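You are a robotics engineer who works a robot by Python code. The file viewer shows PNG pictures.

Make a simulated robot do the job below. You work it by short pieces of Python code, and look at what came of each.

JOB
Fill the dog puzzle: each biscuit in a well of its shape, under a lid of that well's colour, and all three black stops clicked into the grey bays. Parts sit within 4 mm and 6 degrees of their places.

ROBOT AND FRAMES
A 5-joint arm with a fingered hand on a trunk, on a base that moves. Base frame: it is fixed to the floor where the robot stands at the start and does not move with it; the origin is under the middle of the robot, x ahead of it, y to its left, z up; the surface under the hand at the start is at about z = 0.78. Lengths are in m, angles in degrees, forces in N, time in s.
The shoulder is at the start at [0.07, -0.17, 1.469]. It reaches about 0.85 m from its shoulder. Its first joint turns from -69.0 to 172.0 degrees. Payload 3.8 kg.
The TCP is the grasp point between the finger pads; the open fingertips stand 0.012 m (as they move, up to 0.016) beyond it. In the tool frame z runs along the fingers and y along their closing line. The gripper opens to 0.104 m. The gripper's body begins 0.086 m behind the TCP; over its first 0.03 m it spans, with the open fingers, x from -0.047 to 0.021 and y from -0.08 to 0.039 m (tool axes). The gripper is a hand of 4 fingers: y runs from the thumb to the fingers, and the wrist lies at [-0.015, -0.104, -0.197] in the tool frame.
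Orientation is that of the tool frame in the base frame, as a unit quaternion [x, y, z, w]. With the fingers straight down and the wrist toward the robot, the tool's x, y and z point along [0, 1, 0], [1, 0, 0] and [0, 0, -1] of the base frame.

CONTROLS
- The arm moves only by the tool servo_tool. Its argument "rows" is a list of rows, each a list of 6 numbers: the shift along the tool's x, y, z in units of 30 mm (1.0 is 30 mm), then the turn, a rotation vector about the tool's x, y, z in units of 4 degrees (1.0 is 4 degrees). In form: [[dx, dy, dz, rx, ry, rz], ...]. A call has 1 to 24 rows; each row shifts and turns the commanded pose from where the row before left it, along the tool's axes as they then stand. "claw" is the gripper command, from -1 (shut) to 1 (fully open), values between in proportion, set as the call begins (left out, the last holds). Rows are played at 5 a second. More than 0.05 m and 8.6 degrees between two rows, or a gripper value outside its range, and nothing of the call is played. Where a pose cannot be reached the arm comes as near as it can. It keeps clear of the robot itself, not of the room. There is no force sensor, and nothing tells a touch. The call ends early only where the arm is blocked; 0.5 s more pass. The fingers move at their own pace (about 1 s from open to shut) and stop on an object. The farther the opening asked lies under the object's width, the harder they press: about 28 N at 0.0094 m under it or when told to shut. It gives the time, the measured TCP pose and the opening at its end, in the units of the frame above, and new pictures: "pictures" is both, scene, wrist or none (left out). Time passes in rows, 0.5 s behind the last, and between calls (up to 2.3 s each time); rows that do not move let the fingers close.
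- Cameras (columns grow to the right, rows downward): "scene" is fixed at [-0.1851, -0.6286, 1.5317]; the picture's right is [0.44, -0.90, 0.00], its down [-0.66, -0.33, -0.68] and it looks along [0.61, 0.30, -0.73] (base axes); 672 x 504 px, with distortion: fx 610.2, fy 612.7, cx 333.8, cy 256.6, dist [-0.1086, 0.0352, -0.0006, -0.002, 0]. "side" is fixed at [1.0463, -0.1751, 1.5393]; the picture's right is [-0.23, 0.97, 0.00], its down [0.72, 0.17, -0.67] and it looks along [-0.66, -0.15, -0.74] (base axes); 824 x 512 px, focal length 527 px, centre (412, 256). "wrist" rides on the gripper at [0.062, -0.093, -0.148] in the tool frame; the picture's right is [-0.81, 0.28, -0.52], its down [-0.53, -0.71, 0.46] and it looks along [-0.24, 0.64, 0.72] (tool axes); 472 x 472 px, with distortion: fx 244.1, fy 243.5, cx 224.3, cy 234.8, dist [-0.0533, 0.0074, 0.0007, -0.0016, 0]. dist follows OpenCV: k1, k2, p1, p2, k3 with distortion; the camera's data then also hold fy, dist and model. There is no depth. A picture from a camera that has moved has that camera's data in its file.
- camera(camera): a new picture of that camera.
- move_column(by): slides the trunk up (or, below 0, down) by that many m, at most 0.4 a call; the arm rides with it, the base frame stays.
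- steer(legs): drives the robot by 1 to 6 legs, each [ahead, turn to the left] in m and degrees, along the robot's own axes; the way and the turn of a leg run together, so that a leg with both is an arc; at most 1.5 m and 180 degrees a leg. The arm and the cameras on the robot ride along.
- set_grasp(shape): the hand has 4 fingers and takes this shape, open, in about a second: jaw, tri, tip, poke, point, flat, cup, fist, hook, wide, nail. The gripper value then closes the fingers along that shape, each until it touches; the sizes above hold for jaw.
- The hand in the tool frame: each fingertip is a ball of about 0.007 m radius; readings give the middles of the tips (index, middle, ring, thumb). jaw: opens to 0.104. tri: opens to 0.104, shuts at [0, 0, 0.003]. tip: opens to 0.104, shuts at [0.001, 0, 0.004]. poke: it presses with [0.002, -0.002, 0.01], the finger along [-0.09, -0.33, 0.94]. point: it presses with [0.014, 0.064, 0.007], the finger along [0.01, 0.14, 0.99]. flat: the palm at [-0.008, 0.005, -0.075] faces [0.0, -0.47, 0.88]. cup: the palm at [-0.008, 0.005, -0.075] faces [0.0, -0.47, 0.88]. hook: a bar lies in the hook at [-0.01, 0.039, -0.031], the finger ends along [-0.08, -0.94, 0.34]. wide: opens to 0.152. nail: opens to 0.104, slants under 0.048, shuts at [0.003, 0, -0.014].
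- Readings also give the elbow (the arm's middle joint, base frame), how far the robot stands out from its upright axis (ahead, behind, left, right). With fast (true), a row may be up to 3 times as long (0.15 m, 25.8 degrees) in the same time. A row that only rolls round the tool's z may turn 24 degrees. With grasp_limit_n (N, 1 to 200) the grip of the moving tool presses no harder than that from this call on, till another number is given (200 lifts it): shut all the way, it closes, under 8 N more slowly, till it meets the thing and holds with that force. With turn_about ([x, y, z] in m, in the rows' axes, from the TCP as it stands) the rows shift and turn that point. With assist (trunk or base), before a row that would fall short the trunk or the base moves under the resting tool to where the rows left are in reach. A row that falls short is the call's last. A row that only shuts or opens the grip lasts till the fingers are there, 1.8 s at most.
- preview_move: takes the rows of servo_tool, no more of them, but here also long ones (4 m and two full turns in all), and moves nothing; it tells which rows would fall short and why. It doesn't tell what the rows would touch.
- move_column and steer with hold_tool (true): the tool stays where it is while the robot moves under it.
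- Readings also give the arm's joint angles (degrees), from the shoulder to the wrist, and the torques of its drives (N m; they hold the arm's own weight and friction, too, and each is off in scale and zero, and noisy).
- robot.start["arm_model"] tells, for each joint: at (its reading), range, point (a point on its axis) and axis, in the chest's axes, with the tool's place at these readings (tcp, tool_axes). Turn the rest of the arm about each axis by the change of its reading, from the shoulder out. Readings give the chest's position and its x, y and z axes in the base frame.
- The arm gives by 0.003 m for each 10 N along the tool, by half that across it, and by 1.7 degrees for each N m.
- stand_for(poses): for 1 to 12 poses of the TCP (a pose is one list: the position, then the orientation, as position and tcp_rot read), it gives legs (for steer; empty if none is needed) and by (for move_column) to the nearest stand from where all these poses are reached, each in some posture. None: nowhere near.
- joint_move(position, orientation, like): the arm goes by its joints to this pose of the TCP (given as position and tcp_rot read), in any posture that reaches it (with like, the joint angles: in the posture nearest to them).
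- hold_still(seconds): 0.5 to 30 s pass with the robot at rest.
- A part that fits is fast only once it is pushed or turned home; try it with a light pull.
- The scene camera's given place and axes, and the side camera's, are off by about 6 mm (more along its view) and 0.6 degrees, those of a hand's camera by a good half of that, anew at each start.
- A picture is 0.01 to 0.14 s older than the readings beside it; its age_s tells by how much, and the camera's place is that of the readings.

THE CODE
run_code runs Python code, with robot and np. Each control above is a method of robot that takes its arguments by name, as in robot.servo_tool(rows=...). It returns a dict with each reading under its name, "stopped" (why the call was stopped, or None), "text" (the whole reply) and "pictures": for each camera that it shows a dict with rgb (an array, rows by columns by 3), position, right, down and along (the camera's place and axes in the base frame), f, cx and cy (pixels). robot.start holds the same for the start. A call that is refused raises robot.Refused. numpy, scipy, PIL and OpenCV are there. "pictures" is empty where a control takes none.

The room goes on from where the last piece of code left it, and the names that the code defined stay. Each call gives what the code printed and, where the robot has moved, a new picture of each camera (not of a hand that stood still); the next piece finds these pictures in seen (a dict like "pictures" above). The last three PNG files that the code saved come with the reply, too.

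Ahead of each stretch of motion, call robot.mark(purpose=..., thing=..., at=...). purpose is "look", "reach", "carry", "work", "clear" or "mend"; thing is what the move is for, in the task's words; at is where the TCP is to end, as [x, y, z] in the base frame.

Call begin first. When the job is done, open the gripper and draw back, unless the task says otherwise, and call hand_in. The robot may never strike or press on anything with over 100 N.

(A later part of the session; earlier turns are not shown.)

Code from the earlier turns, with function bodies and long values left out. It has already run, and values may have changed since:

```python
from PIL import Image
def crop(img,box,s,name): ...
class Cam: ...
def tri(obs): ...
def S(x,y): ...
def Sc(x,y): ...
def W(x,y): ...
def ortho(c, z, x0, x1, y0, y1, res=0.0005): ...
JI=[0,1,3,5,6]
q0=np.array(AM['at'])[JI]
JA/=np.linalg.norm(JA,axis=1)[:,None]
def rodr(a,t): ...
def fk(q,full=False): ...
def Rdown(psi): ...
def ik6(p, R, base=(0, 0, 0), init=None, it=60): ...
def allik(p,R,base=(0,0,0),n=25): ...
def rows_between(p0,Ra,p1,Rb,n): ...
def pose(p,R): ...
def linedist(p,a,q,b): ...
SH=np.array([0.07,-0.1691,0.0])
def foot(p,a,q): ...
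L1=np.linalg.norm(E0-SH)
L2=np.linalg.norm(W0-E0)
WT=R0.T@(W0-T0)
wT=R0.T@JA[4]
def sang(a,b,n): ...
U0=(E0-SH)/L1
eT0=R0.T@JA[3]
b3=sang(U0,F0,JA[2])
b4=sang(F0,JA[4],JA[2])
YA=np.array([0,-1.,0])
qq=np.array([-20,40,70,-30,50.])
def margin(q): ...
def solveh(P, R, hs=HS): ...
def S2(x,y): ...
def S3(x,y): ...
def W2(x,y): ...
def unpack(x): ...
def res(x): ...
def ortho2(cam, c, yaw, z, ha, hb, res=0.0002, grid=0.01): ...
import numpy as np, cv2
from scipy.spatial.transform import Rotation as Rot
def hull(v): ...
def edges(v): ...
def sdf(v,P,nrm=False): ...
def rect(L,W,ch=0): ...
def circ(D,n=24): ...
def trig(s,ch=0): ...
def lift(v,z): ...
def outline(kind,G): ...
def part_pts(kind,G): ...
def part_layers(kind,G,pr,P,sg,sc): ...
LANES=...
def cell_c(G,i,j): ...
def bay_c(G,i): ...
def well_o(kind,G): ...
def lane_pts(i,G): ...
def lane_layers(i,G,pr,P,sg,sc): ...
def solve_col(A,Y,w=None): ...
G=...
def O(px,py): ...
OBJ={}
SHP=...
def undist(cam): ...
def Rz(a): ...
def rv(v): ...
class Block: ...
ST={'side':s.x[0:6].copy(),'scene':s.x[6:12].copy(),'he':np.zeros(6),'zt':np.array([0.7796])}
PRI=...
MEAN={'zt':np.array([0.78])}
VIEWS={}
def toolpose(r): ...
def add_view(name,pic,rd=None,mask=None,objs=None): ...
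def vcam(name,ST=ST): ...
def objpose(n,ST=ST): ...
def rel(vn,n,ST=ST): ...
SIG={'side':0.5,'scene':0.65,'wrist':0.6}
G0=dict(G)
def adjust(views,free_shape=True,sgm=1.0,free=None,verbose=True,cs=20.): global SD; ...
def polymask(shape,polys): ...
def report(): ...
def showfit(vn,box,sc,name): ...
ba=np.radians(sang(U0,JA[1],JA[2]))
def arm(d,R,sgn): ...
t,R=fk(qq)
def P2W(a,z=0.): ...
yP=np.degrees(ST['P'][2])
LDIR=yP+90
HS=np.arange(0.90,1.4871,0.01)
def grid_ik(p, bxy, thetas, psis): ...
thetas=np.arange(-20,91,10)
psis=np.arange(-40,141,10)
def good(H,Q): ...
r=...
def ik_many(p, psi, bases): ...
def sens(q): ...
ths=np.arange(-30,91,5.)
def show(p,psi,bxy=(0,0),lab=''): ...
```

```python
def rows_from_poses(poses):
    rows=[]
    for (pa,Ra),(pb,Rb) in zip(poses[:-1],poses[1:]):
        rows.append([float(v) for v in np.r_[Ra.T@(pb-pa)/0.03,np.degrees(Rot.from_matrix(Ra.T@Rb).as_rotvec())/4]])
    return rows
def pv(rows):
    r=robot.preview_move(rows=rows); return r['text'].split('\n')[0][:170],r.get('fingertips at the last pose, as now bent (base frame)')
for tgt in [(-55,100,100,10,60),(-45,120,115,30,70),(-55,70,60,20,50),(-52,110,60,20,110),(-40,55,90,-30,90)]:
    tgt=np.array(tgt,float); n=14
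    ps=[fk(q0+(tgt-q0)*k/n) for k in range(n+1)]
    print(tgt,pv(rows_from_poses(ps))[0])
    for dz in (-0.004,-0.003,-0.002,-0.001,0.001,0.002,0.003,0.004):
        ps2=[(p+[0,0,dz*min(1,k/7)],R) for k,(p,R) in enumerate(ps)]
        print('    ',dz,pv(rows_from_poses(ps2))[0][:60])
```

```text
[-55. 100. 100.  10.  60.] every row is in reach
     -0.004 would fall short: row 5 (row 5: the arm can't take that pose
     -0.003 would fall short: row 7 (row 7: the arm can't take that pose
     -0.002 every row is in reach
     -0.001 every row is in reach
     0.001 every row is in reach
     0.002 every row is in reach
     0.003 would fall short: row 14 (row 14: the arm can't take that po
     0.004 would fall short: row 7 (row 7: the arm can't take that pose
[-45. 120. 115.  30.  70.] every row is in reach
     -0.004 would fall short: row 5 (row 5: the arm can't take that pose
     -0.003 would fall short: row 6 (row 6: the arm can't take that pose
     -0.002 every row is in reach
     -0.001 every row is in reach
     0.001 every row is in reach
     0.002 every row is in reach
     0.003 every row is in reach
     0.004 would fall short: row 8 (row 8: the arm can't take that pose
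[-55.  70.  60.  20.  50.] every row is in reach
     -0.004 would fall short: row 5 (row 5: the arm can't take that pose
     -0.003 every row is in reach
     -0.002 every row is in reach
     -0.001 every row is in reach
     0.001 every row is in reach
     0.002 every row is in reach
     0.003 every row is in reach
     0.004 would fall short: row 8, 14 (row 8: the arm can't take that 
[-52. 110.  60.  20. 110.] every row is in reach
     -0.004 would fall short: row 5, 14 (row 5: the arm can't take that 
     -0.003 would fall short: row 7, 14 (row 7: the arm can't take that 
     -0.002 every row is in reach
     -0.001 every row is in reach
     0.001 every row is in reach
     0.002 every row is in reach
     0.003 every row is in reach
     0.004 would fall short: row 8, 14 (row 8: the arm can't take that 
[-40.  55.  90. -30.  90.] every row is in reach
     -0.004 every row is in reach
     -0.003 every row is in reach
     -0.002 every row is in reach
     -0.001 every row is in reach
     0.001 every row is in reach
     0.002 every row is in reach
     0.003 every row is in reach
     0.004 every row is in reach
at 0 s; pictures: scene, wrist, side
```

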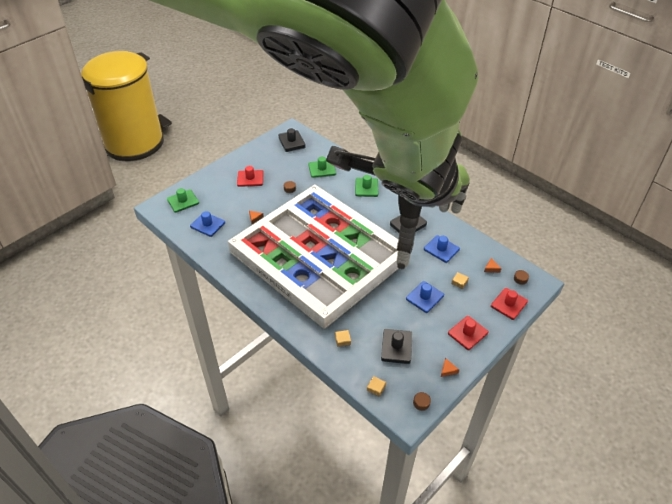

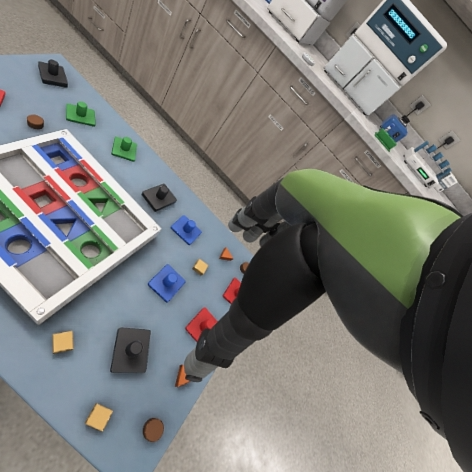

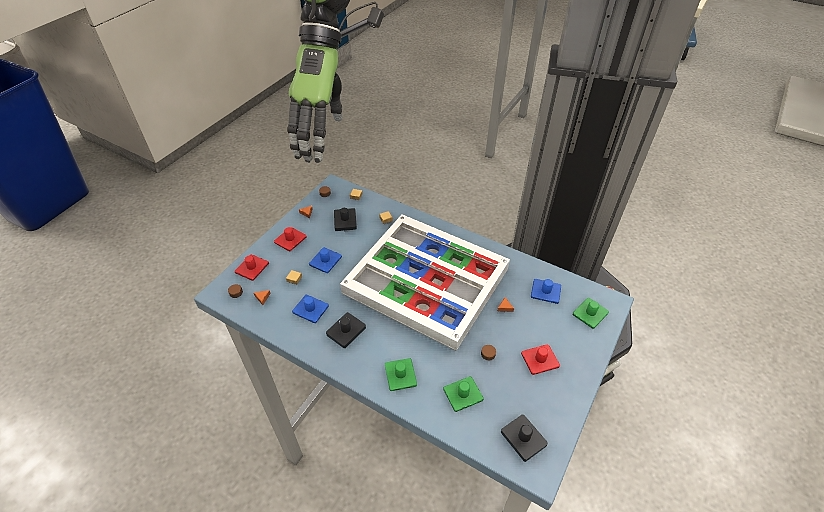

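```python
class RS: pass
rs=RS(); rs.q=q0.copy(); rs.r=robot.start; rs.log=[]
def upd(r,lab=''):
    rs.r=r; rs.log.append((lab,rs.q.copy(),{k:v for k,v in r.items() if k not in('pictures','text')}))
    if r.get('stopped'): print('STOPPED',lab,r['stopped'])
    return r
def chest(r=None):
    r=r or rs.r; R=np.array(r['chest axes']).T; u,_,vt=np.linalg.svd(R); return np.array(r['chest position']),u@vt
def base3(r=None):
    p,R=chest(r); return np.array([p[0],p[1],np.degrees(np.arctan2(R[1,0],R[0,0]))])
def wfk(q,r=None):
    p,R=chest(r); t,Rt=fk(q); return p+R@t,R@Rt
def psi_of(R): return np.degrees(np.arctan2(R[1,1],R[0,1]))
def plan(p,R,base=None,init=None):
    base=base3() if base is None else np.array(base,float)
    if np.isscalar(R): R=Rdown(R)
    if init is None:
        H,Q=ik_many(p,psi_of(R),[base]); assert not np.isnan(H[0]),'no ik'; init=np.r_[Q[0],H[0]]
    x,ok=ik6(p,R,base,init); assert ok and margin(x[:5])>1,('ik',x); return x[:5],x[5]
def jpath(qa,qb,via=None,step=0.034,rot=6.5):
    def f(s): return qa+(qb-qa)*s if via is None else (1-s)**2*qa+2*s*(1-s)*(2*via-(qa+qb)/2)+s*s*qb
    ss=np.linspace(0,1,61); ps=[fk(f(s_)) for s_ in ss]; rw=np.array(rows_from_poses(ps))
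    c=np.maximum(np.linalg.norm(rw[:,:3],axis=1)*0.03/step,np.linalg.norm(rw[:,3:],axis=1)*4/rot); cum=np.r_[0,np.cumsum(c)]; T=cum[-1]
    for n in range(1,60):
        k=np.arange(n); v=np.minimum(1,np.minimum((k+0.6)/2.0,(n-k-0.6)/3.0)) if n>1 else np.array([0.25])
        if v.sum()>=T: break
    return [f(s_) for s_ in np.interp(np.r_[0,np.cumsum(v)]/v.sum()*T,cum,ss)]
def state(lab=''):
    r=rs.r; p,R=toolpose(r); pc,Rc=wfk(rs.q)
    print(lab,'t %.1f'%r['t'],'p',p,'psi %.1f'%psi_of(R),'p-cmd mm',np.round((p-pc)*1000,1),'rot',np.round(np.degrees(Rot.from_matrix(R@Rc.T).as_rotvec()),2),'dq',np.round(np.array(r['joint angles'])[JI]-rs.q,2),'h %.4f'%r['chest position'][2],'gap',r['finger_gap'])
def claw_of(g): return float(np.clip(g/0.052-1,-1,1))
def run_q(qs,gap=None,lab='',**kw):
    rows=rows_from_poses([fk(q) for q in qs])
    if gap is not None: kw['claw']=claw_of(gap)
    for i in range(0,len(rows),24):
        txt=pv(rows[i:i+24])[0]; assert txt.startswith('every row'),txt
        r=robot.servo_tool(rows=rows[i:i+24],**kw); rs.q=np.array(qs[min(i+24,len(rows))]); upd(r,lab)
        if r.get('stopped'): raise RuntimeError(r['text'])
    state(lab)
def go_q(q,gap=None,zmin=None,lab='',via=None,**kw):
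    qs=jpath(rs.q,q,via)
    if zmin is not None:
        z=min(wfk(x)[0][2] for x in qs); assert z>=zmin,('path too low',z)
    run_q(qs,gap,lab,**kw)
def column(by,lab='col'):
    r=upd(robot.move_column(by=float(by)),lab); state(lab)
    if r.get('stopped'): raise RuntimeError(r['text'])
def mark(pu,th,at): robot.mark(purpose=pu,thing=th,at=[round(float(v),4) for v in at])
def wpic(): return robot.camera(camera='wrist')['pictures']['wrist']
zt=ST['zt'][0]; p=np.r_[ST['S3'][:2],zt+0.018]; ps=np.degrees(ST['S3'][2])+180
q,h=plan(p,ps); print(q,h,len(jpath(rs.q,q)))
mark('reach','square biscuit',p)
r=upd(robot.set_grasp(shape='tip'),'shape'); print(r['text'])
go_q(q,gap=0.034,zmin=0.88,lab='over S3'); print(rs.r['text'])
W1=wpic(); r1=rs.r
column(h+0.045-chest()[0][2]); print(rs.r['text'])
W2_=wpic(); r2=rs.r
```

```text
[-52.3192  64.7484  91.7144  -3.3785  66.7605] 1.3427840778070868 8
t: 0.9
position: [0.3466, -0.487, 1.008]
tcp_rot: [0.707, 0.707, 0.0, 0.001]
finger_gap: 0.1027
shape: tip
fingertips: [[0.0013, 0.0584, 0.0028], [-0.0085, -0.0034, -0.0435], [-0.0251, -0.0067, -0.0498], [-0.0002, -0.0589, 0.0017]]
joint angles: [-53.0, 86.6, 0.0, 97.4, 0.0, -7.4, 86.6]
joint torques: [4.59, 6.37, 0.71, 0.59, 0.07, 0.13, 0.0]
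elbow: [0.0722, -0.5093, 1.4323]
trunk travel left (down, up): [-0.921, 0.019]
robot x, y, heading: [0.0003, -0.0002, 0.0]
stands out: [0.415, 0.272, 0.309, 0.575]
chest position: [-0.0002, -0.0001, 1.4687]
chest axes: [[1.0, 0.0, 0.0], [0.0, 1.0, 0.0003], [0.0, -0.0003, 1.0]]
over S3 t 2.8 p [ 0.2448 -0.4854  0.9284] psi -2.4 p-cmd mm [-1.6 -0.6  0.1] rot [ 0.22 -0.09  0.09] dq [-0.08  0.25 -0.11  0.28  0.44] h 1.4680 gap 0.0323
t: 2.8
position: [0.2448, -0.4854, 0.9284]
tcp_rot: [0.722, 0.692, 0.002, -0.001]
finger_gap: 0.0323
shape: tip
fingertips: [[0.0003, 0.0222, 0.0036], [-0.0081, -0.0043, -0.0476], [-0.0252, -0.007, -0.0556], [0.0, -0.0241, 0.0029]]
joint angles: [-52.4, 65.0, 0.0, 91.6, 0.0, -3.1, 67.2]
joint torques: [-0.64, 5.67, 0.65, 1.56, 0.03, 0.23, -0.03]
elbow: [-0.024, -0.4783, 1.3588]
joints allow a turn about the tool's z of: [0.0, 0.0]
trunk travel left (down, up): [-0.921, 0.019]
robot x, y, heading: [0.0003, -0.0002, 0.0]
stands out: [0.295, 0.272, 0.309, 0.563]
chest position: [0.0013, 0.0, 1.468]
chest axes: [[1.0, 0.0, -0.0001], [0.0, 1.0, 0.0003], [0.0001, -0.0003, 1.0]]
col t 4.3 p [ 0.2438 -0.4861  0.85  ] psi -2.6 p-cmd mm [-1.2 -1.3  1.5] rot [ 0.24 -0.24 -0.07] dq [ 0.12 -0.15 -0.11  0.28  0.04] h 1.3880 gap 0.0339
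t: 4.3
position: [0.2438, -0.4861, 0.85]
tcp_rot: [0.723, 0.691, 0.003, 0.0]
finger_gap: 0.0339
shape: tip
fingertips: [[-0.0002, 0.0245, 0.0042], [-0.0081, -0.0043, -0.0476], [-0.0252, -0.007, -0.0556], [0.0004, -0.0254, 0.0032]]
joint angles: [-52.2, 64.6, 0.0, 91.6, 0.0, -3.1, 66.8]
joint torques: [-1.37, 5.71, 0.61, 1.18, 0.02, 0.36, -0.03]
elbow: [-0.0277, -0.4737, 1.2772]
trunk travel left (down, up): [-0.841, 0.099]
robot x, y, heading: [0.0003, -0.0002, 0.0]
stands out: [0.295, 0.272, 0.309, 0.562]
chest position: [-0.0002, 0.0002, 1.388]
chest axes: [[1.0, 0.0, 0.0002], [0.0, 1.0, 0.0], [-0.0002, 0.0, 1.0]]
at 4 s; pictures: scene, wrist, side
```

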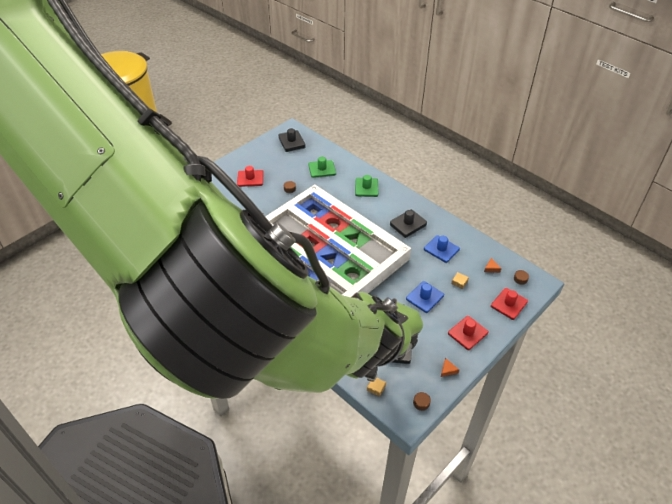

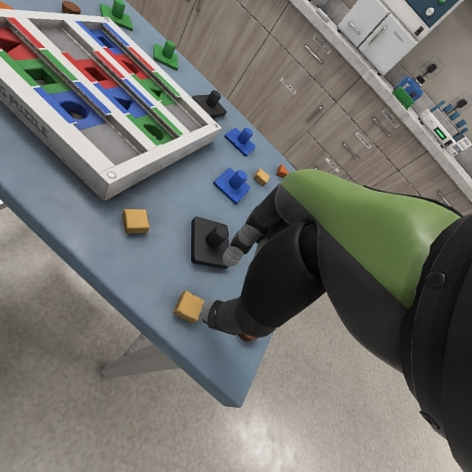

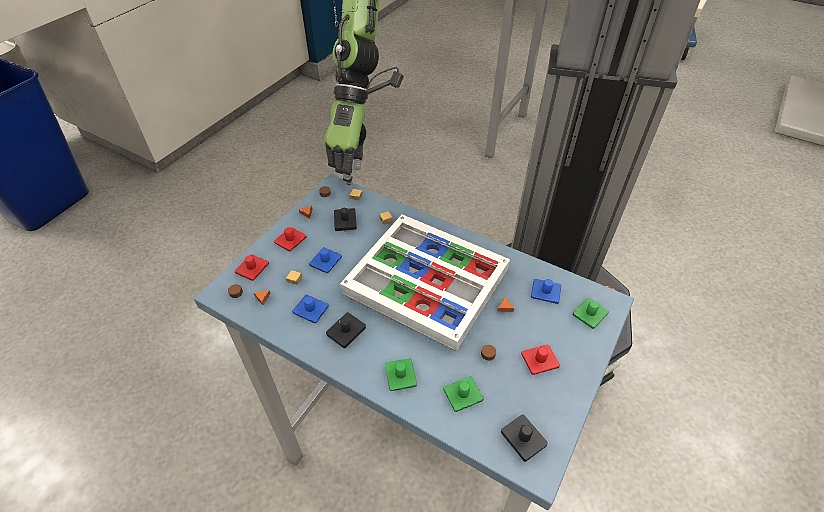

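```python
def handmask(rgb,gap):
    # region that the hand can cover in the wrist picture
    m=polymask(rgb.shape,[[(472,150),(295,160),(272,178),(240,210),(215,250),(222,272),(238,272),(236,292),(208,296),(196,320),(215,338),(275,345),(330,305),(380,380),(410,472),(472,472)]])
    return m
def visible(name,excl=()):
    v=VIEWS[name]; c=vcam(name); out=[]
    for n in OBJ:
        if n in excl or OBJ[n].get('gone'): continue
        X=np.r_[ST[n][:2],ST['zt'][0]+0.01]; q_=(X-c.p)@c.R
        if n=='P': out.append(n); continue
        if q_[2]<0.05 or np.hypot(*q_[:2])/q_[2]>1.35: continue
        uv=c.proj(X)
        if not(5<uv[0]<467 and 5<uv[1]<467) or v['mask'][int(uv[1]),int(uv[0])]: continue
        # hidden by the puzzle?
        Ro,to=objpose('P'); hid=False
        for pt in part_pts(OBJ[n]['kind'],G)@objpose(n)[0].T+objpose(n)[1]:
            if pt[2]>to[2]+G['top']: continue
            s_=(to[2]+G['top']-pt[2])/(c.p[2]-pt[2]); l=Ro.T@(pt+(c.p-pt)*s_-to)
            if abs(l[0])<0.105 and abs(l[1])<0.119: hid=True
        if not hid: out.append(n)
    return out
for nm,pic,r in (('w1',W1,r1),('w2',W2_,r2)):
    add_view(nm,pic,r,mask=handmask(pic['rgb'],0.034)); VIEWS[nm]['objs']=visible(nm); print(nm,VIEWS[nm]['objs'])
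for sgm in (3,2,1.5,1): adjust(['w1','w2'],False,sgm,free=['v_w1','v_w2'],cs=40)
for i in range(3): info=adjust(list(VIEWS))
report(); print(ST['v_w0'],ST['v_w1'],ST['v_w2']); print([i for i in info if i[0] in('w1','w2')])
def drawtips(nm,box,sc,name,rad=0.007):
    v=VIEWS[nm]; c=v['cam']; x=ST['he']; c=c.moved(np.r_[c.R@x[:3],c.R@x[3:]]); p,R=toolpose(v['rd']); x0,y0,x1,y1=box
    im=cv2.resize(c.rgb[y0:y1,x0:x1],None,fx=sc,fy=sc,interpolation=cv2.INTER_CUBIC)
    for tp in v['rd']['fingertips']:
        X=p+R@tp; d=(X-c.p)/np.linalg.norm(X-c.p); a=np.cross(d,[0,0,1]); a/=np.linalg.norm(a); b=np.cross(d,a); t=np.linspace(0,2*np.pi,24)[:,None]
        uv=(c.proj(X+rad*(np.cos(t)*a+np.sin(t)*b))-[x0,y0]+0.5)*sc-0.5
        for u_ in uv: cv2.circle(im,(int(u_[0]),int(u_[1])),1,(255,255,0),-1)
    Image.fromarray(im).save(name)
drawtips('w2',(165,190,305,350),7,'a.png')
crop(seen['side']['rgb'] if False else robot.camera(camera='side')['pictures']['side']['rgb'],(310,130,390,210),10,'b.png')
showfit('w2',(0,0,240,330),3.5,'c.png')
```

```text
w1 ['K1', 'K3', 'G1', 'G2', 'R1', 'B2', 'B3', 'C3', 'S1', 'S2', 'S3', 'P']
w2 ['K3', 'G2', 'B2', 'B3', 'S1', 'S2', 'S3', 'P']
step 27.6 mean rms 14.6 24
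step 26.4 mean rms 12.45 24
step 18.8 mean rms 10.56 24
step 12.1 mean rms 9.6 24
step 23.3 mean rms 7.99 86
step 15.2 mean rms 7.89 86
step 9.8 mean rms 7.87 86
{'lidL': (48.74, 0.04), 'lidW': (42.95, 0.04), 'lidC': (2.73, 0.03), 'lidT': (4.16, 0.03), 'lidH': (26.49, 0.04), 'stL': (53.92, 0.05), 'stW': (42.86, 0.04), 'stC': (2.58, 0.05), 'stT': (8.52, 0.05), 'stH': (30.13, 0.07), 'kD': (16.14, 0.03), 'sq': (20.17, 0.03), 'ci': (22.85, 0.05), 'tr': (27.05, 0.17), 'trC': (1.02, 0.15), 'bT': (10.73, 0.05), 'inL': (203.96, 0.06), 'pitch': (61.05, 0.04), 'cell': (49.64, 0.02), 'bayW': (44.42, 0.03), 'lipW': (33.34, 0.03), 'chW': (44.0, 0.0), 'strW': (49.68, 0.02), 'strL': (47.03, 0.03), 'top': (27.53, 0.03), 'dF': (11.2, 0.02), 'dM': (0.11, 0.02), 'dW': (13.15, 0.09), 'wsq': (23.17, 0.05), 'wci': (26.53, 0.05), 'wtr': (32.92, 0.12), 'wtrO': (-2.74, 0.06)}
side [-0.0112 -0.0013 -0.0198  0.0015  0.0004  0.0024] [0.0025 0.0035 0.0024 0.0006 0.0007 0.0034]
scene [-0.0058  0.0022  0.0128 -0.0066 -0.0075  0.0053] [0.0026 0.003  0.0025 0.0005 0.0006 0.0034]
he [-0.0029 -0.0026  0.0037  0.0018  0.0094  0.0005] [0.0024 0.0024 0.0024 0.0021 0.0019 0.0027]
zt [0.7853] [0.0024]
K1 [ 0.6913 -0.0929] -133.3 [2.56 2.72 0.21]
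K2 [ 0.5742 -0.3975] 155.0 [2.43 2.56 0.23]
K3 [ 0.3219 -0.4816] -160.2 [2.46 2.41 0.2 ]
G1 [ 0.6424 -0.1886] 126.7 [2.47 2.65 0.22]
G2 [ 0.6323 -0.2894] -154.7 [2.42 2.63 0.22]
G3 [ 0.4418 -0.0012] 148.0 [2.68 2.46 0.24]
R1 [ 0.5542 -0.0786] 120.1 [2.57 2.54 0.22]
R2 [ 0.4803 -0.6111] 166.4 [2.6  2.48 0.24]
R3 [ 0.3957 -0.5695] 158.6 [2.55 2.43 0.24]
B1 [ 0.4112 -0.0784] -93.1 [2.58 2.44 0.23]
B2 [ 0.5447 -0.472 ] -103.7 [2.46 2.53 0.21]
B3 [ 0.4321 -0.4846] 165.2 [2.47 2.44 0.21]
C1 [ 0.5631 -0.1611] -2.3 [2.49 2.55 1.54]
C2 [ 0.541  -0.6139] -2.2 [2.6  2.53 2.71]
C3 [ 0.2511 -0.5495] -3.6 [2.52 2.43 0.94]
S1 [ 0.4869 -0.5246] -97.6 [2.5  2.48 0.33]
S2 [ 0.2975 -0.4037] -143.9 [2.42 2.41 0.23]
S3 [ 0.2445 -0.4825] -182.1 [2.46 2.43 0.23]
T1 [ 0.4644 -0.1452] -48.6 [2.52 2.47 0.62]
T2 [ 0.5413 -0.5631] 25.5 [2.54 2.53 0.38]
T3 [ 0.3179 -0.5647] 38.5 [2.54 2.42 0.36]
P [ 0.4358 -0.2906] -17.7 [2.42 2.44 0.2 ]
[-0.0014  0.0002 -0.0004 -0.0028 -0.0008 -0.0001] [-0.0001 -0.0004  0.0005  0.0021  0.0004  0.0014] [ 0.0015  0.0003 -0.0001  0.     -0.0005 -0.0018]
[('w1', 'K1', None, np.float64(7.6)), ('w1', 'K3', None, np.float64(6.1)), ('w1', 'G1', None, np.float64(5.7)), ('w1', 'G2', None, np.float64(6.0)), ('w1', 'R1', None, np.float64(6.2)), ('w1', 'B2', None, np.float64(5.1)), ('w1', 'B3', None, np.float64(5.8)), ('w1', 'C3', None, np.float64(5.4)), ('w1', 'S1', None, np.float64(6.8)), ('w1', 'S2', None, np.float64(8.5)), ('w1', 'S3', None, np.float64(7.7)), ('w1', 'P', 0, np.float64(8.8)), ('w1', 'P', 1, np.float64(9.2)), ('w1', 'P', 2, np.float64(9.6)), ('w2', 'K3', None, np.float64(5.8)), ('w2', 'G2', None, np.float64(9.4)), ('w2', 'B2', None, np.float64(6.1)), ('w2', 'B3', None, np.float64(6.1)), ('w2', 'S1', None, np.float64(6.9)), ('w2', 'S2', None, np.float64(9.2)),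 ('w2', 'S3', None, np.float64(7.2)), ('w2', 'P', 0, np.float64(9.3)), ('w2', 'P', 1, np.float64(10.1)), ('w2', 'P', 2, np.float64(10.9))]
at 4 s; pictures: a.png, b.png, c.png
```

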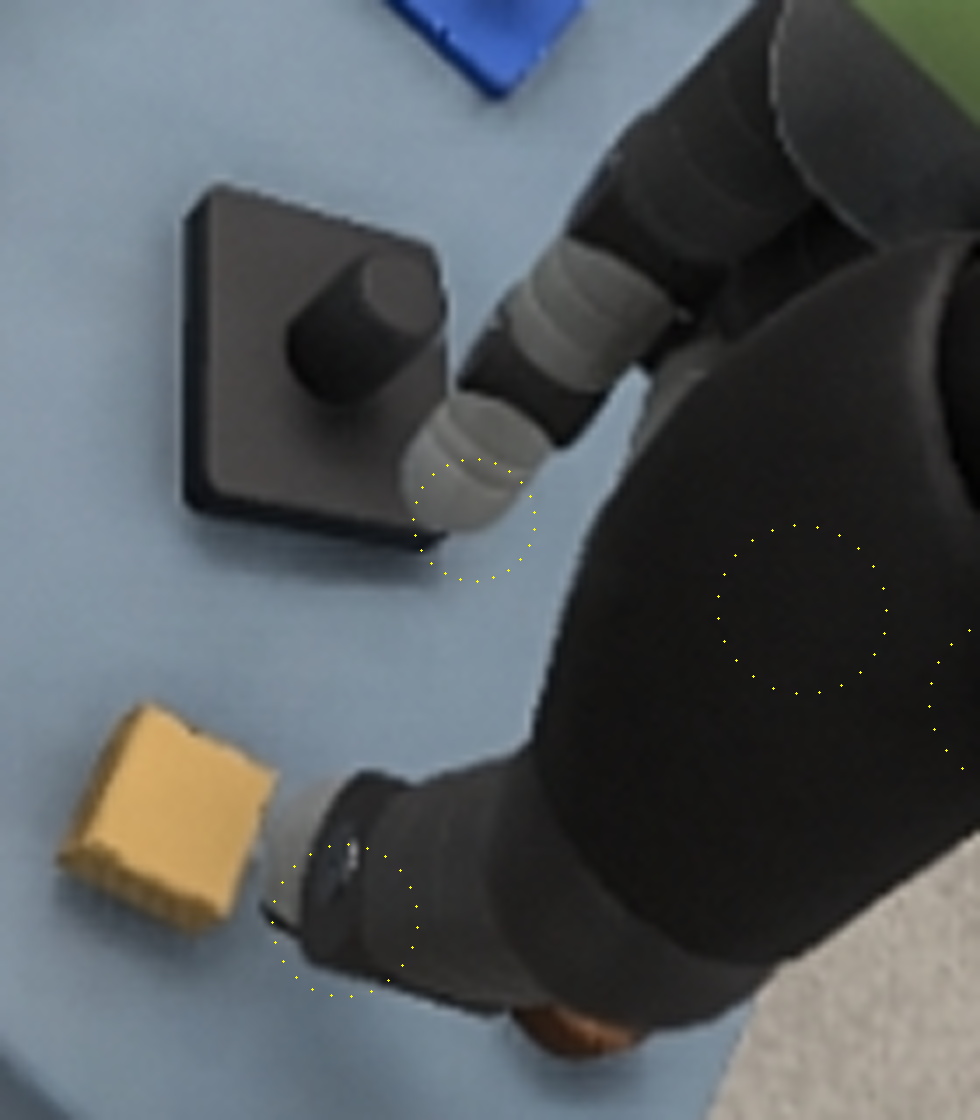

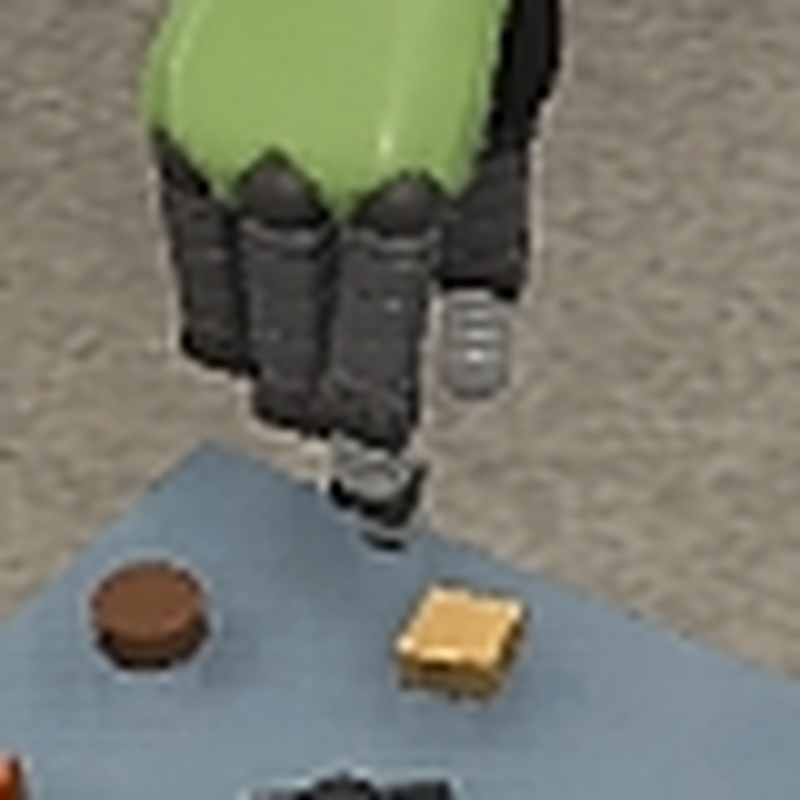

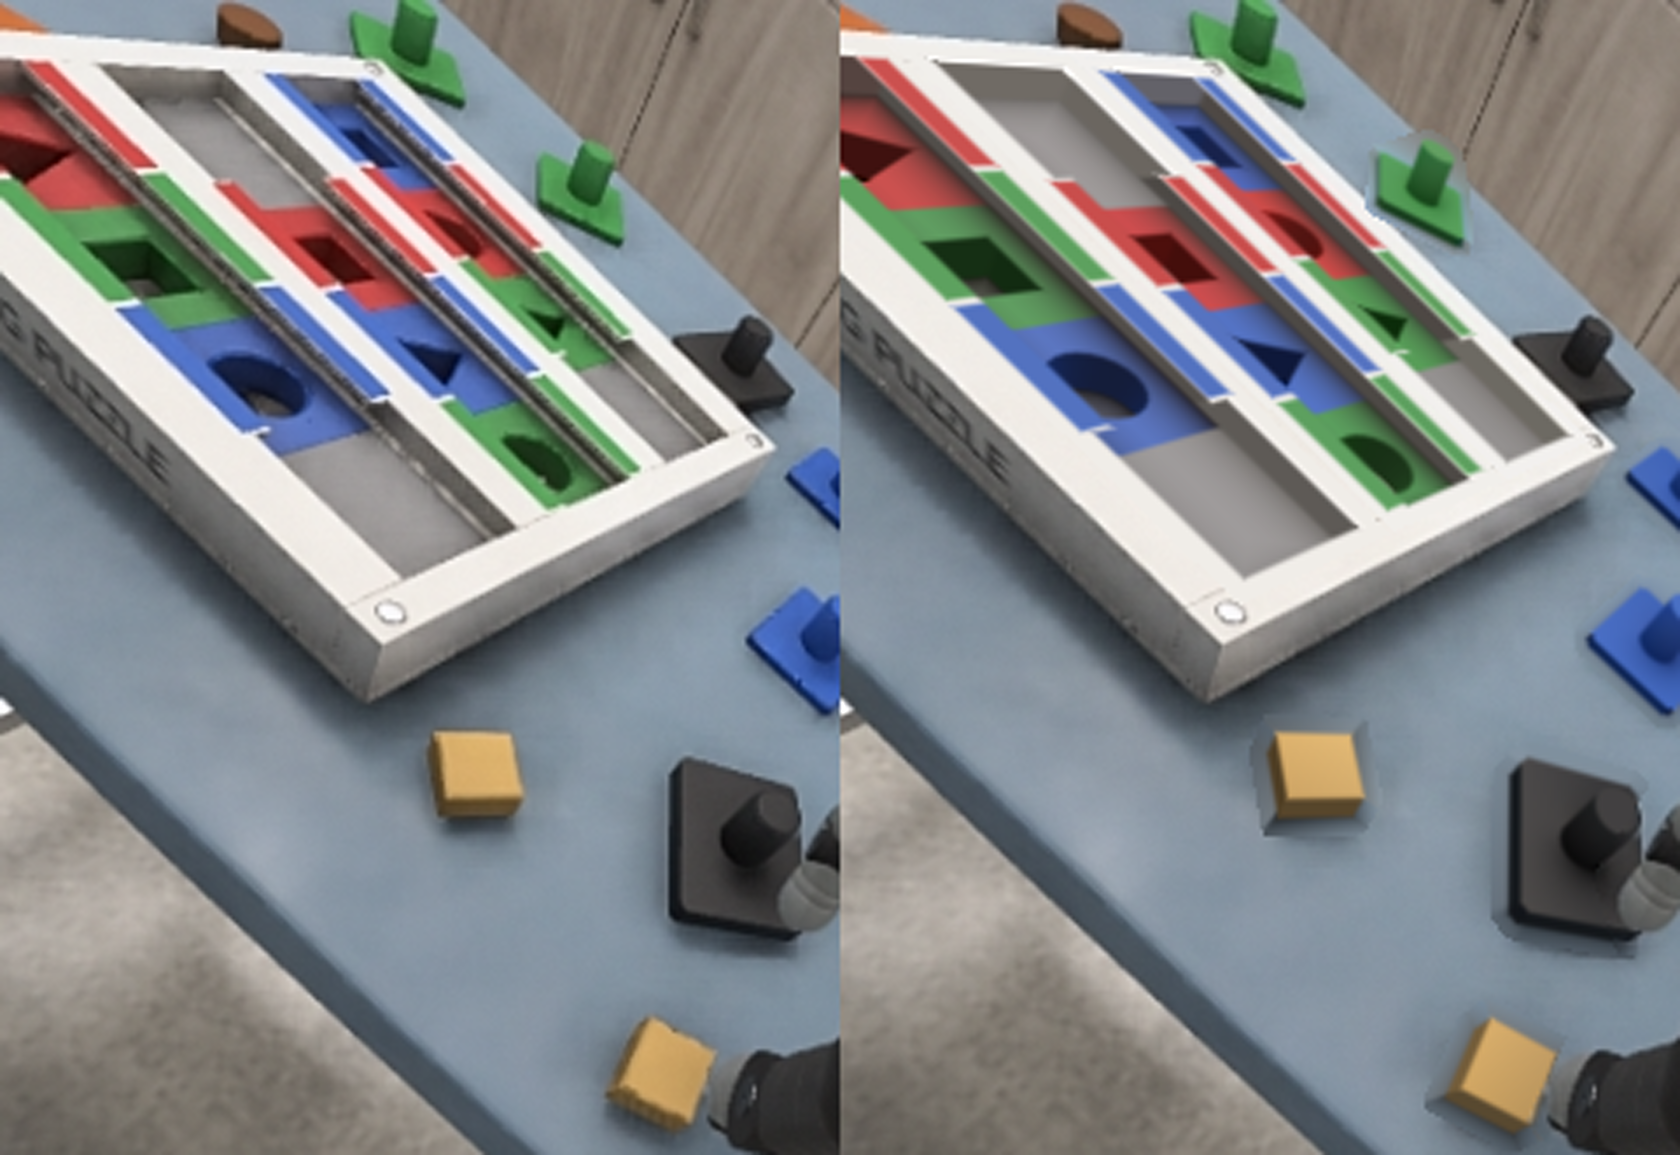

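```python
add_view('side2',robot.camera(camera='side')['pictures']['side'],r2,objs=[])
VIEWS['side0']['rd']=robot.start; VIEWS['scene0']['rd']=robot.start
def tipcam(nm,ST=ST):
    v=VIEWS[nm]; c=v['cam']
    if v['typ']=='wrist': x=ST['he']; return c.moved(np.r_[c.R@x[:3],c.R@x[3:]])
    return c.moved(ST[v['typ']])
def tipw(nm,k):
    v=VIEWS[nm]; p,R=toolpose(v['rd']); return p+R@np.array(v['rd']['fingertips'][k])
def tiptile(nm,k,half=20,size=400,cen=None,gam=0.7):
    c=tipcam(nm); X=tipw(nm,k); uv0=c.proj(X); cen=np.round(uv0 if cen is None else cen).astype(int); sc=size/(2*half)
    x0,y0=cen-half; im=cv2.resize(c.rgb[y0:y0+2*half,x0:x0+2*half],(size,size),interpolation=cv2.INTER_CUBIC)
    im=(255*(im/255.)**gam).astype(np.uint8)
    d=(X-c.p)/np.linalg.norm(X-c.p); a=np.cross(d,[0,0,1]); a/=np.linalg.norm(a); b=np.cross(d,a); t=np.linspace(0,2*np.pi,24)[:,None]
    for u_ in (c.proj(X+0.007*(np.cos(t)*a+np.sin(t)*b))-[x0,y0]+0.5)*sc-0.5: cv2.circle(im,(int(u_[0]),int(u_[1])),1,(255,255,0),-1)
    cv2.putText(im,'%s %d'%(nm,k),(5,15),0,0.5,(255,0,0),1); return im
# first shift by what was seen
TIPS=[('w2',0,np.array([165+462/7-.5,190+472/7-.5])),('w2',3,np.array([165+331/7-.5,190+862/7-.5]))]
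import inspect
def tip_terms(H,g,idx):
    for nm,k,uv in TIPS:
        typ=VIEWS[nm]['typ']; key='he' if typ=='wrist' else typ
        if key not in idx: continue
        X=tipw(nm,k); f0=tipcam(nm).proj(X); J=[]
        for j in range(6):
            S_=dict(ST); S_[key]=ST[key].copy(); S_[key][j]+=1e-6; J.append((tipcam(nm,S_).proj(X)-f0)/1e-6)
        J=np.array(J).T/0.7; H[np.ix_(idx[key],idx[key])]+=J.T@J; g[idx[key]]+=J.T@(uv-f0)/0.7
def adjust(views,free_shape=True,sgm=1.0,free=None,verbose=True,cs=20.):
    keys=[k for k in ST if free is None or k in free]; idx={}; n=0
    for k in keys: idx[k]=np.arange(n,n+len(ST[k])); n+=len(ST[k])
    gk=[k for k in G if k not in('chW','dM')] if free_shape is True else list(free_shape or [])
    for k in gk: idx['G'+k]=np.array([n]); n+=1
    H=np.zeros((n,n)); g=np.zeros(n); info=[]
    for vn in views:
        v=VIEWS[vn]
        for on in v['objs']:
            kind=OBJ[on]['kind']; R,t=rel(vn,on)
            dep=[k for k in ([v['typ']] if v['typ']!='wrist' else ['he','v_'+vn])+['zt',on] if k in idx]
            shp=[k for k in SHP[kind] if k in gk]; cols=[]; ii=[]
            if not dep and not shp: continue
            for k in dep:
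                for j in range(len(ST[k])):
                    S_=dict(ST); S_[k]=ST[k].copy(); S_[k][j]+=1e-6; R2,t2=rel(vn,on,S_)
                    cols.append(np.r_[(t2-t),Rot.from_matrix(R2@R.T).as_rotvec(),np.zeros(len(shp))]/1e-6); ii.append(idx[k][j])
            for j,k in enumerate(shp): e=np.zeros(6+len(shp)); e[6+j]=1; cols.append(e); ii.append(idx['G'+k][0])
            D=np.array(cols).T
            for lane in (v.get('lanes',[0,1,2]) if kind=='puz' else [None]):
                b=Block(v['cam'],kind,R,t,G,lane,v['mask'])
                if not b.ok or b.frac<(0.15 if kind=='puz' else 0.5): continue
                Hl,gl=b.lin(R,t,G,SIG[v['typ']]*sgm,shp,cs); H[np.ix_(ii,ii)]+=D.T@Hl@D; g[ii]+=D.T@gl; info.append((vn,on,lane,round(float(b.rms),1)))
    tip_terms(H,g,idx)
    for k in keys:
        if k in PRI: w=1/PRI[k]**2; H[idx[k],idx[k]]+=w; g[idx[k]]+=w*(MEAN.get(k,0)-ST[k])
        else: H[idx[k],idx[k]]+=1/np.array([.02,.02,.3])**2
    for k in gk: i=idx['G'+k]; H[i,i]+=1/.002**2; g[i]+=(G0[k]-G[k])/.002**2
    Cv=np.linalg.inv(H); d=Cv@g
    for k in keys: ST[k]=ST[k]+d[idx[k]]
    for k in gk: G[k]=float(max(G[k]+d[idx['G'+k][0]],1e-4 if k!='wtrO' else -1))
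    global SD; SD={k:np.sqrt(np.diag(Cv))[i] for k,i in idx.items()}
    if verbose: print('step',round(float(np.sqrt(d@H@d)),1),'mean rms',round(np.mean([i[3] for i in info]),2),len(info))
    return info
G['dM']=0.005
for i in range(2): adjust(list(VIEWS),False)
for k in ['side','scene','he','zt']: print(k,ST[k],SD[k])
T=[tiptile('w0',0),tiptile('w0',1),tiptile('w0',3),tiptile('w1',0),tiptile('w2',0),tiptile('w2',3),tiptile('side0',0,10),tiptile('side0',1,10),tiptile('side0',3,10),tiptile('scene0',3,14),tiptile('side2',0,10),tiptile('side2',3,10)]
Image.fromarray(np.vstack([np.hstack(T[i:i+4]) for i in (0,4,8)])).save('a.png')
```

```text
step 20.3 mean rms 7.91 86
step 5.6 mean rms 7.9 86
side [-0.0139 -0.0052 -0.0203  0.0009  0.0003  0.001 ] [0.0014 0.0026 0.0017 0.0006 0.0007 0.0033]
scene [-0.0106 -0.0011  0.0119 -0.0065 -0.0081  0.0039] [0.0012 0.0019 0.0017 0.0004 0.0006 0.0033]
he [-0.0017  0.0028  0.0027  0.0021  0.011   0.0015] [0.0005 0.0007 0.0019 0.002  0.0019 0.0026]
zt [0.7842] [0.0016]
at 4 s; pictures: a.png
```

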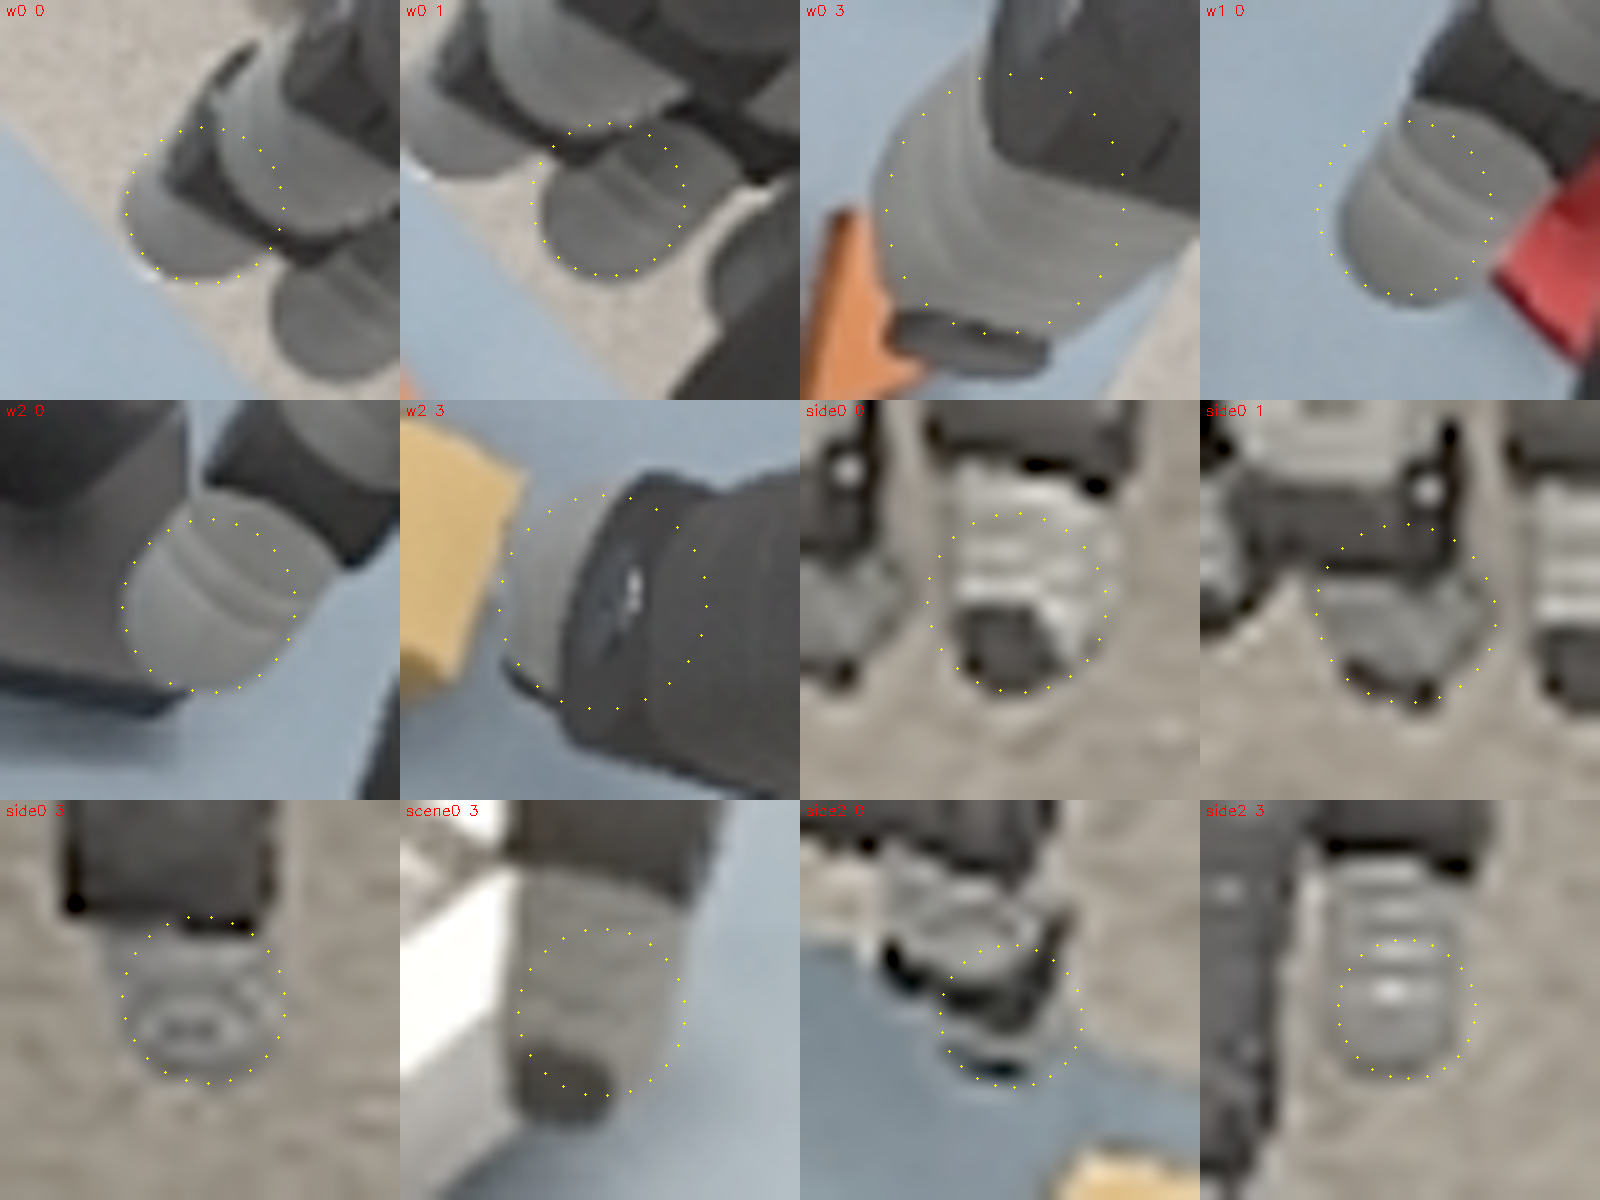

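```python
off={('w0',0):(0,-.3),('w0',1):(.4,.6),('w0',3):(-1.2,.8),('w2',0):(0,0),('w2',3):(0,0),('side0',0):(.25,.15),('side0',1):(-.15,.15),('side0',3):(-.15,.15),('scene0',3):(-.7,.55),('side2',0):(-.4,0),('side2',3):(-.7,.15)}
TIPS=[(nm,k,tipcam(nm).proj(tipw(nm,k))+np.array(o)) for (nm,k),o in off.items()]
for i in range(3): adjust(list(VIEWS))
for k in ['side','scene','he','zt','S3','P']: print(k,ST[k],SD[k])
c=tipcam('w2'); p,R=toolpose(r2); ct=R.T@(c.p-p); print('cam in tool',ct)
def A7(x,y): return np.array([165+x/7-.5,190+y/7-.5])
def B10(x,y): return np.array([310+x/10-.5,130+y/10-.5])
for lab,uv,us in [('tip',A7(462,472),B10(385,520)),('dip',A7(530,385),B10(375,490)),('ring',A7(590,310),B10(370,462)),('pip',A7(670,200),B10(378,400)),('thumb',A7(331,862),B10(476,365)),('thumb ip',A7(400,875),B10(480,275)),('thumb 2',A7(560,880),B10(485,215))]:
    d=R.T@c.ray(uv); X,e=tri([(c,uv),(tipcam('side2'),us)])
    print(lab,[np.round((ct+d*(x-ct[0])/d[0])*1000,0) for x in (0,0.004)],'tri',np.round(R.T@(X-p)*1000),e)
```

```text
step 20.4 mean rms 7.91 86
step 10.5 mean rms 7.87 86
step 9.1 mean rms 7.87 86
side [-0.0084 -0.002  -0.0165  0.0005  0.0006  0.0022] [0.001  0.002  0.0007 0.0006 0.0007 0.0026]
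scene [-0.0134 -0.003   0.0156 -0.0063 -0.0087  0.0054] [0.0007 0.0014 0.0007 0.0004 0.0006 0.0026]
he [-0.0014  0.0027  0.0021  0.0034  0.0101  0.0007] [0.0003 0.0004 0.0005 0.0017 0.0016 0.0021]
zt [0.7833] [0.0005]
S3 [ 0.2408 -0.4862 -3.1783] [0.0004 0.0004 0.0034]
P [ 0.4338 -0.2929 -0.3103] [0.0006 0.0005 0.0026]
cam in tool [ 0.0633 -0.0925 -0.1443]
tip [array([ 0., 25.,  4.]), array([ 4., 17., -6.])] tri [-1. 26.  5.] [array([0.9, 0.3]), array([0.4, 0.2])]
dip [array([ 0., 32., -7.]), array([  4.,  24., -16.])] tri [-0. 32. -8.] [array([0.6, 0.2]), array([0.2, 0.1])]
ring [array([  0.,  38., -17.]), array([  4.,  30., -25.])] tri [  1.  36. -19.] [array([0.1, 0. ]), array([0., 0.])]
pip [array([  0.,  48., -28.]), array([  4.,  39., -36.])] tri [  5.  38. -36.] [array([-0.4, -0.1]), array([-0.1, -0.1])]
thumb [array([  0., -25.,   4.]), array([  4., -29.,  -5.])] tri [ -1. -25.   4.] [array([0.9, 0.2]), array([0.3, 0.1])]
thumb ip [array([  0., -30., -12.]), array([  4., -34., -20.])] tri [  0. -31. -14.] [array([1.7, 0.5]), array([0.5, 0.3])]
thumb 2 [array([  0., -37., -39.]), array([  4., -40., -45.])] tri [ -2. -33. -30.] [array([-4.9, -1.5]), array([-1.2, -0.8])]
at 4 s; pictures: none, as the robot has not moved
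```

```python
def cam_in_tool():
    ts=[];Rs=[]
    for nm,v in VIEWS.items():
        if v['typ']=='wrist' and nm in('w0','w1','w2'):
            p,R=toolpose(v['rd']); c=tipcam(nm); ts.append(R.T@(c.p-p)); Rs.append(R.T@c.R)
    return np.mean(ts,0),Rot.from_matrix(np.array(Rs)).mean().as_matrix()
def true_tool(nm):
    c=vcam(nm); t,Rc=cam_in_tool(); R=c.R@Rc.T; return c.p-R@t,R
def set_delta(nm):
    p,R=true_tool(nm); pc,Rc=wfk(rs.q); rs.dp=p-pc; rs.dR=R@Rc.T
    pr,Rr=toolpose(rs.r)
    print('true',p,'psi %.2f'%psi_of(R),'true-cmd',np.round(rs.dp*1000,1),np.round(np.degrees(Rot.from_matrix(rs.dR).as_rotvec()),2),'true-read',np.round((p-pr)*1000,1),np.round(np.degrees(Rot.from_matrix(R@Rr.T).as_rotvec()),2))
def plan_d(p,R,init=True):
    if np.isscalar(R): R=Rdown(R)
    pc,Rc=chest(); b=base3(); Rt=Rz(np.radians(b[2]))@Rc.T  # take out the chest's tiny tilt
    pp=np.array(p)-rs.dp; RR=rs.dR.T@R
    q,h=plan(pp,RR,b,np.r_[rs.q,pc[2]+pp[2]-wfk(rs.q)[0][2]] if init else None)
    for i in range(2):
        t,Rq=fk(q); e=pp-(np.r_[pc[:2],h]+Rc@t); pp2=np.r_[b[:2],h]+Rz(np.radians(b[2]))@t+e
        q,h=plan(pp2,Rt@RR,b,np.r_[q,h])
    return q,h
def finger_balls(gap,shape='tip'):
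    y=gap/2+0.0075; B=[]
    xs_=[0.] if shape=='tip' else [0.0085,-0.0085]
    for x in xs_:
        for s_ in np.linspace(0,1,6): B.append((x,y+0.012*s_,0.004-0.022*s_,0.007+0.001*s_))
        for s_ in np.linspace(0,1,5): B.append((x+0.003*s_,y+0.012+0.005*s_,-0.018-0.024*s_,0.0085+0.001*s_))
    for s_ in np.linspace(0,1,10): B.append((0,-y-0.012*s_,0.0033-0.042*s_,0.007+0.004*s_))
    return np.array(B)
def box_d(X,c,h):
    d=np.abs(X-c)-h; return np.linalg.norm(np.maximum(d,0),axis=1)+np.minimum(d.max(1),0)
def obj_d(n,X):
    Ro,to=objpose(n); L=(X-to)@Ro; k=OBJ[n]['kind']
    if k=='puz':
        ds=[]; t=G['top']; H=G['inL']/2
        ds.append(box_d(L,[0,0,(t-G['dF'])/2],[0.103,0.1165,(t-G['dF'])/2]))
        for s_ in (1,-1):
            ds.append(box_d(L,[0,s_*(H+0.0072),t/2],[0.103,0.0072,t/2]))
            w=(G['pitch']-G['lipW'])/2; ds.append(box_d(L,[s_*G['pitch']/2,0,t/2],[w,H,t/2])); w2=(0.103-G['pitch']-G['lipW']/2)/2; ds.append(box_d(L,[s_*(0.103-w2),0,t/2],[w2,H,t/2]))
        return np.min(ds,0)
    o,t=outline(k,G); d2=-sdf(o,L[:,:2]); d=np.hypot(np.maximum(d2,0),np.maximum(L[:,2]-t,0))
    if k in('lid','stop'): d=np.minimum(d,np.hypot(np.maximum(np.linalg.norm(L[:,:2],axis=1)-0.008,0),np.maximum(L[:,2]-G['lidH' if k=='lid' else 'stH'],0)))
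    return d
def clearance(p,R,gap,shape='tip',skip=()):
    if np.isscalar(R): R=Rdown(R)
    B=finger_balls(gap,shape); X=p+B[:,:3]@R.T
    o=sorted((round(float((obj_d(n,X)-B[:,3]).min()*1000),1),n) for n in OBJ if n not in skip and not OBJ[n].get('gone')); return o[:2]
set_delta('w2'); zt=ST['zt'][0]
p=np.r_[ST['S3'][:2],zt+0.0118]; ps=np.degrees(ST['S3'][2])+180; print(clearance(p,ps,0.034,skip=['S3']))
q,h=plan_d(p,ps); print(q-rs.q,h)
mark('reach','square biscuit',p)
go_q(q,lab='centre'); column(h-chest()[0][2])
def look(nm,objs=None,mask=None,free=(),n=3,excl=(),pri=(.0012,.2)):
    pic=wpic(); add_view(nm,pic,rs.r,mask=handmask(pic['rgb'],0) if mask is None else mask); PRI['v_'+nm]=np.r_[[pri[0]]*3,[np.radians(pri[1])]*3]
    VIEWS[nm]['objs']=visible(nm,excl) if objs is None else objs
    for sgm in (3,2,1.4)+(1,)*n: info=adjust([nm],False,sgm,free=['v_'+nm]+(list(free) if sgm==1 else []),cs=30 if sgm>1 else 20,verbose=False)
    print(nm,[(i[1]+('' if i[2] is None else str(i[2])),i[3]) for i in info],'sd',np.round(SD['v_'+nm][:3]*1000,2)); set_delta(nm)
look('w3')
print('target',p,ps); drawtips('w3',(165,210,295,350),7,'a.png')
```

```text
true [ 0.2453 -0.4859  0.8491] psi -2.54 true-cmd [ 0.2 -1.1  0.5] [ 0.2  -0.32 -0.02] true-read [ 1.5  0.2 -0.9] [-0.04 -0.08  0.05]
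[(13.5, 'K3'), (45.9, 'S2')]
[-0.3657 -0.1453 -0.1921  0.307  -0.6149] 1.3358117924105974
centre t 5.0 p [ 0.2408 -0.4853  0.8472] psi -2.1 p-cmd mm [ 0.2 -0.1  0.5] rot [ 0.11 -0.24 -0.03] dq [ 0.08 -0.1  -0.12  0.27 -0.05] h 1.3880 gap 0.0339
col t 6.2 p [ 0.2401 -0.4854  0.7962] psi -2.1 p-cmd mm [ 0.  1. -1.] rot [ 0.12 -0.24 -0.03] dq [ 0.08 -0.2  -0.22  0.27 -0.15] h 1.3384 gap 0.0339
w3 [('B2', 8.2), ('B3', 6.2), ('S1', 7.0), ('S2', 9.1), ('S3', 6.8), ('T2', 7.8), ('P0', 10.2), ('P1', 13.1), ('P2', 14.5)] sd [0.07 0.11 0.13]
true [ 0.24   -0.4857  0.7975] psi -2.13 true-cmd [-0.1  0.7  0.3] [-0.01 -0.03 -0.05] true-read [-0.1 -0.3  1.3] [-0.13  0.21 -0.03]
target [ 0.2408 -0.4862  0.7951] -2.103679859120973
at 6 s; pictures: scene, wrist, side, a.png
```

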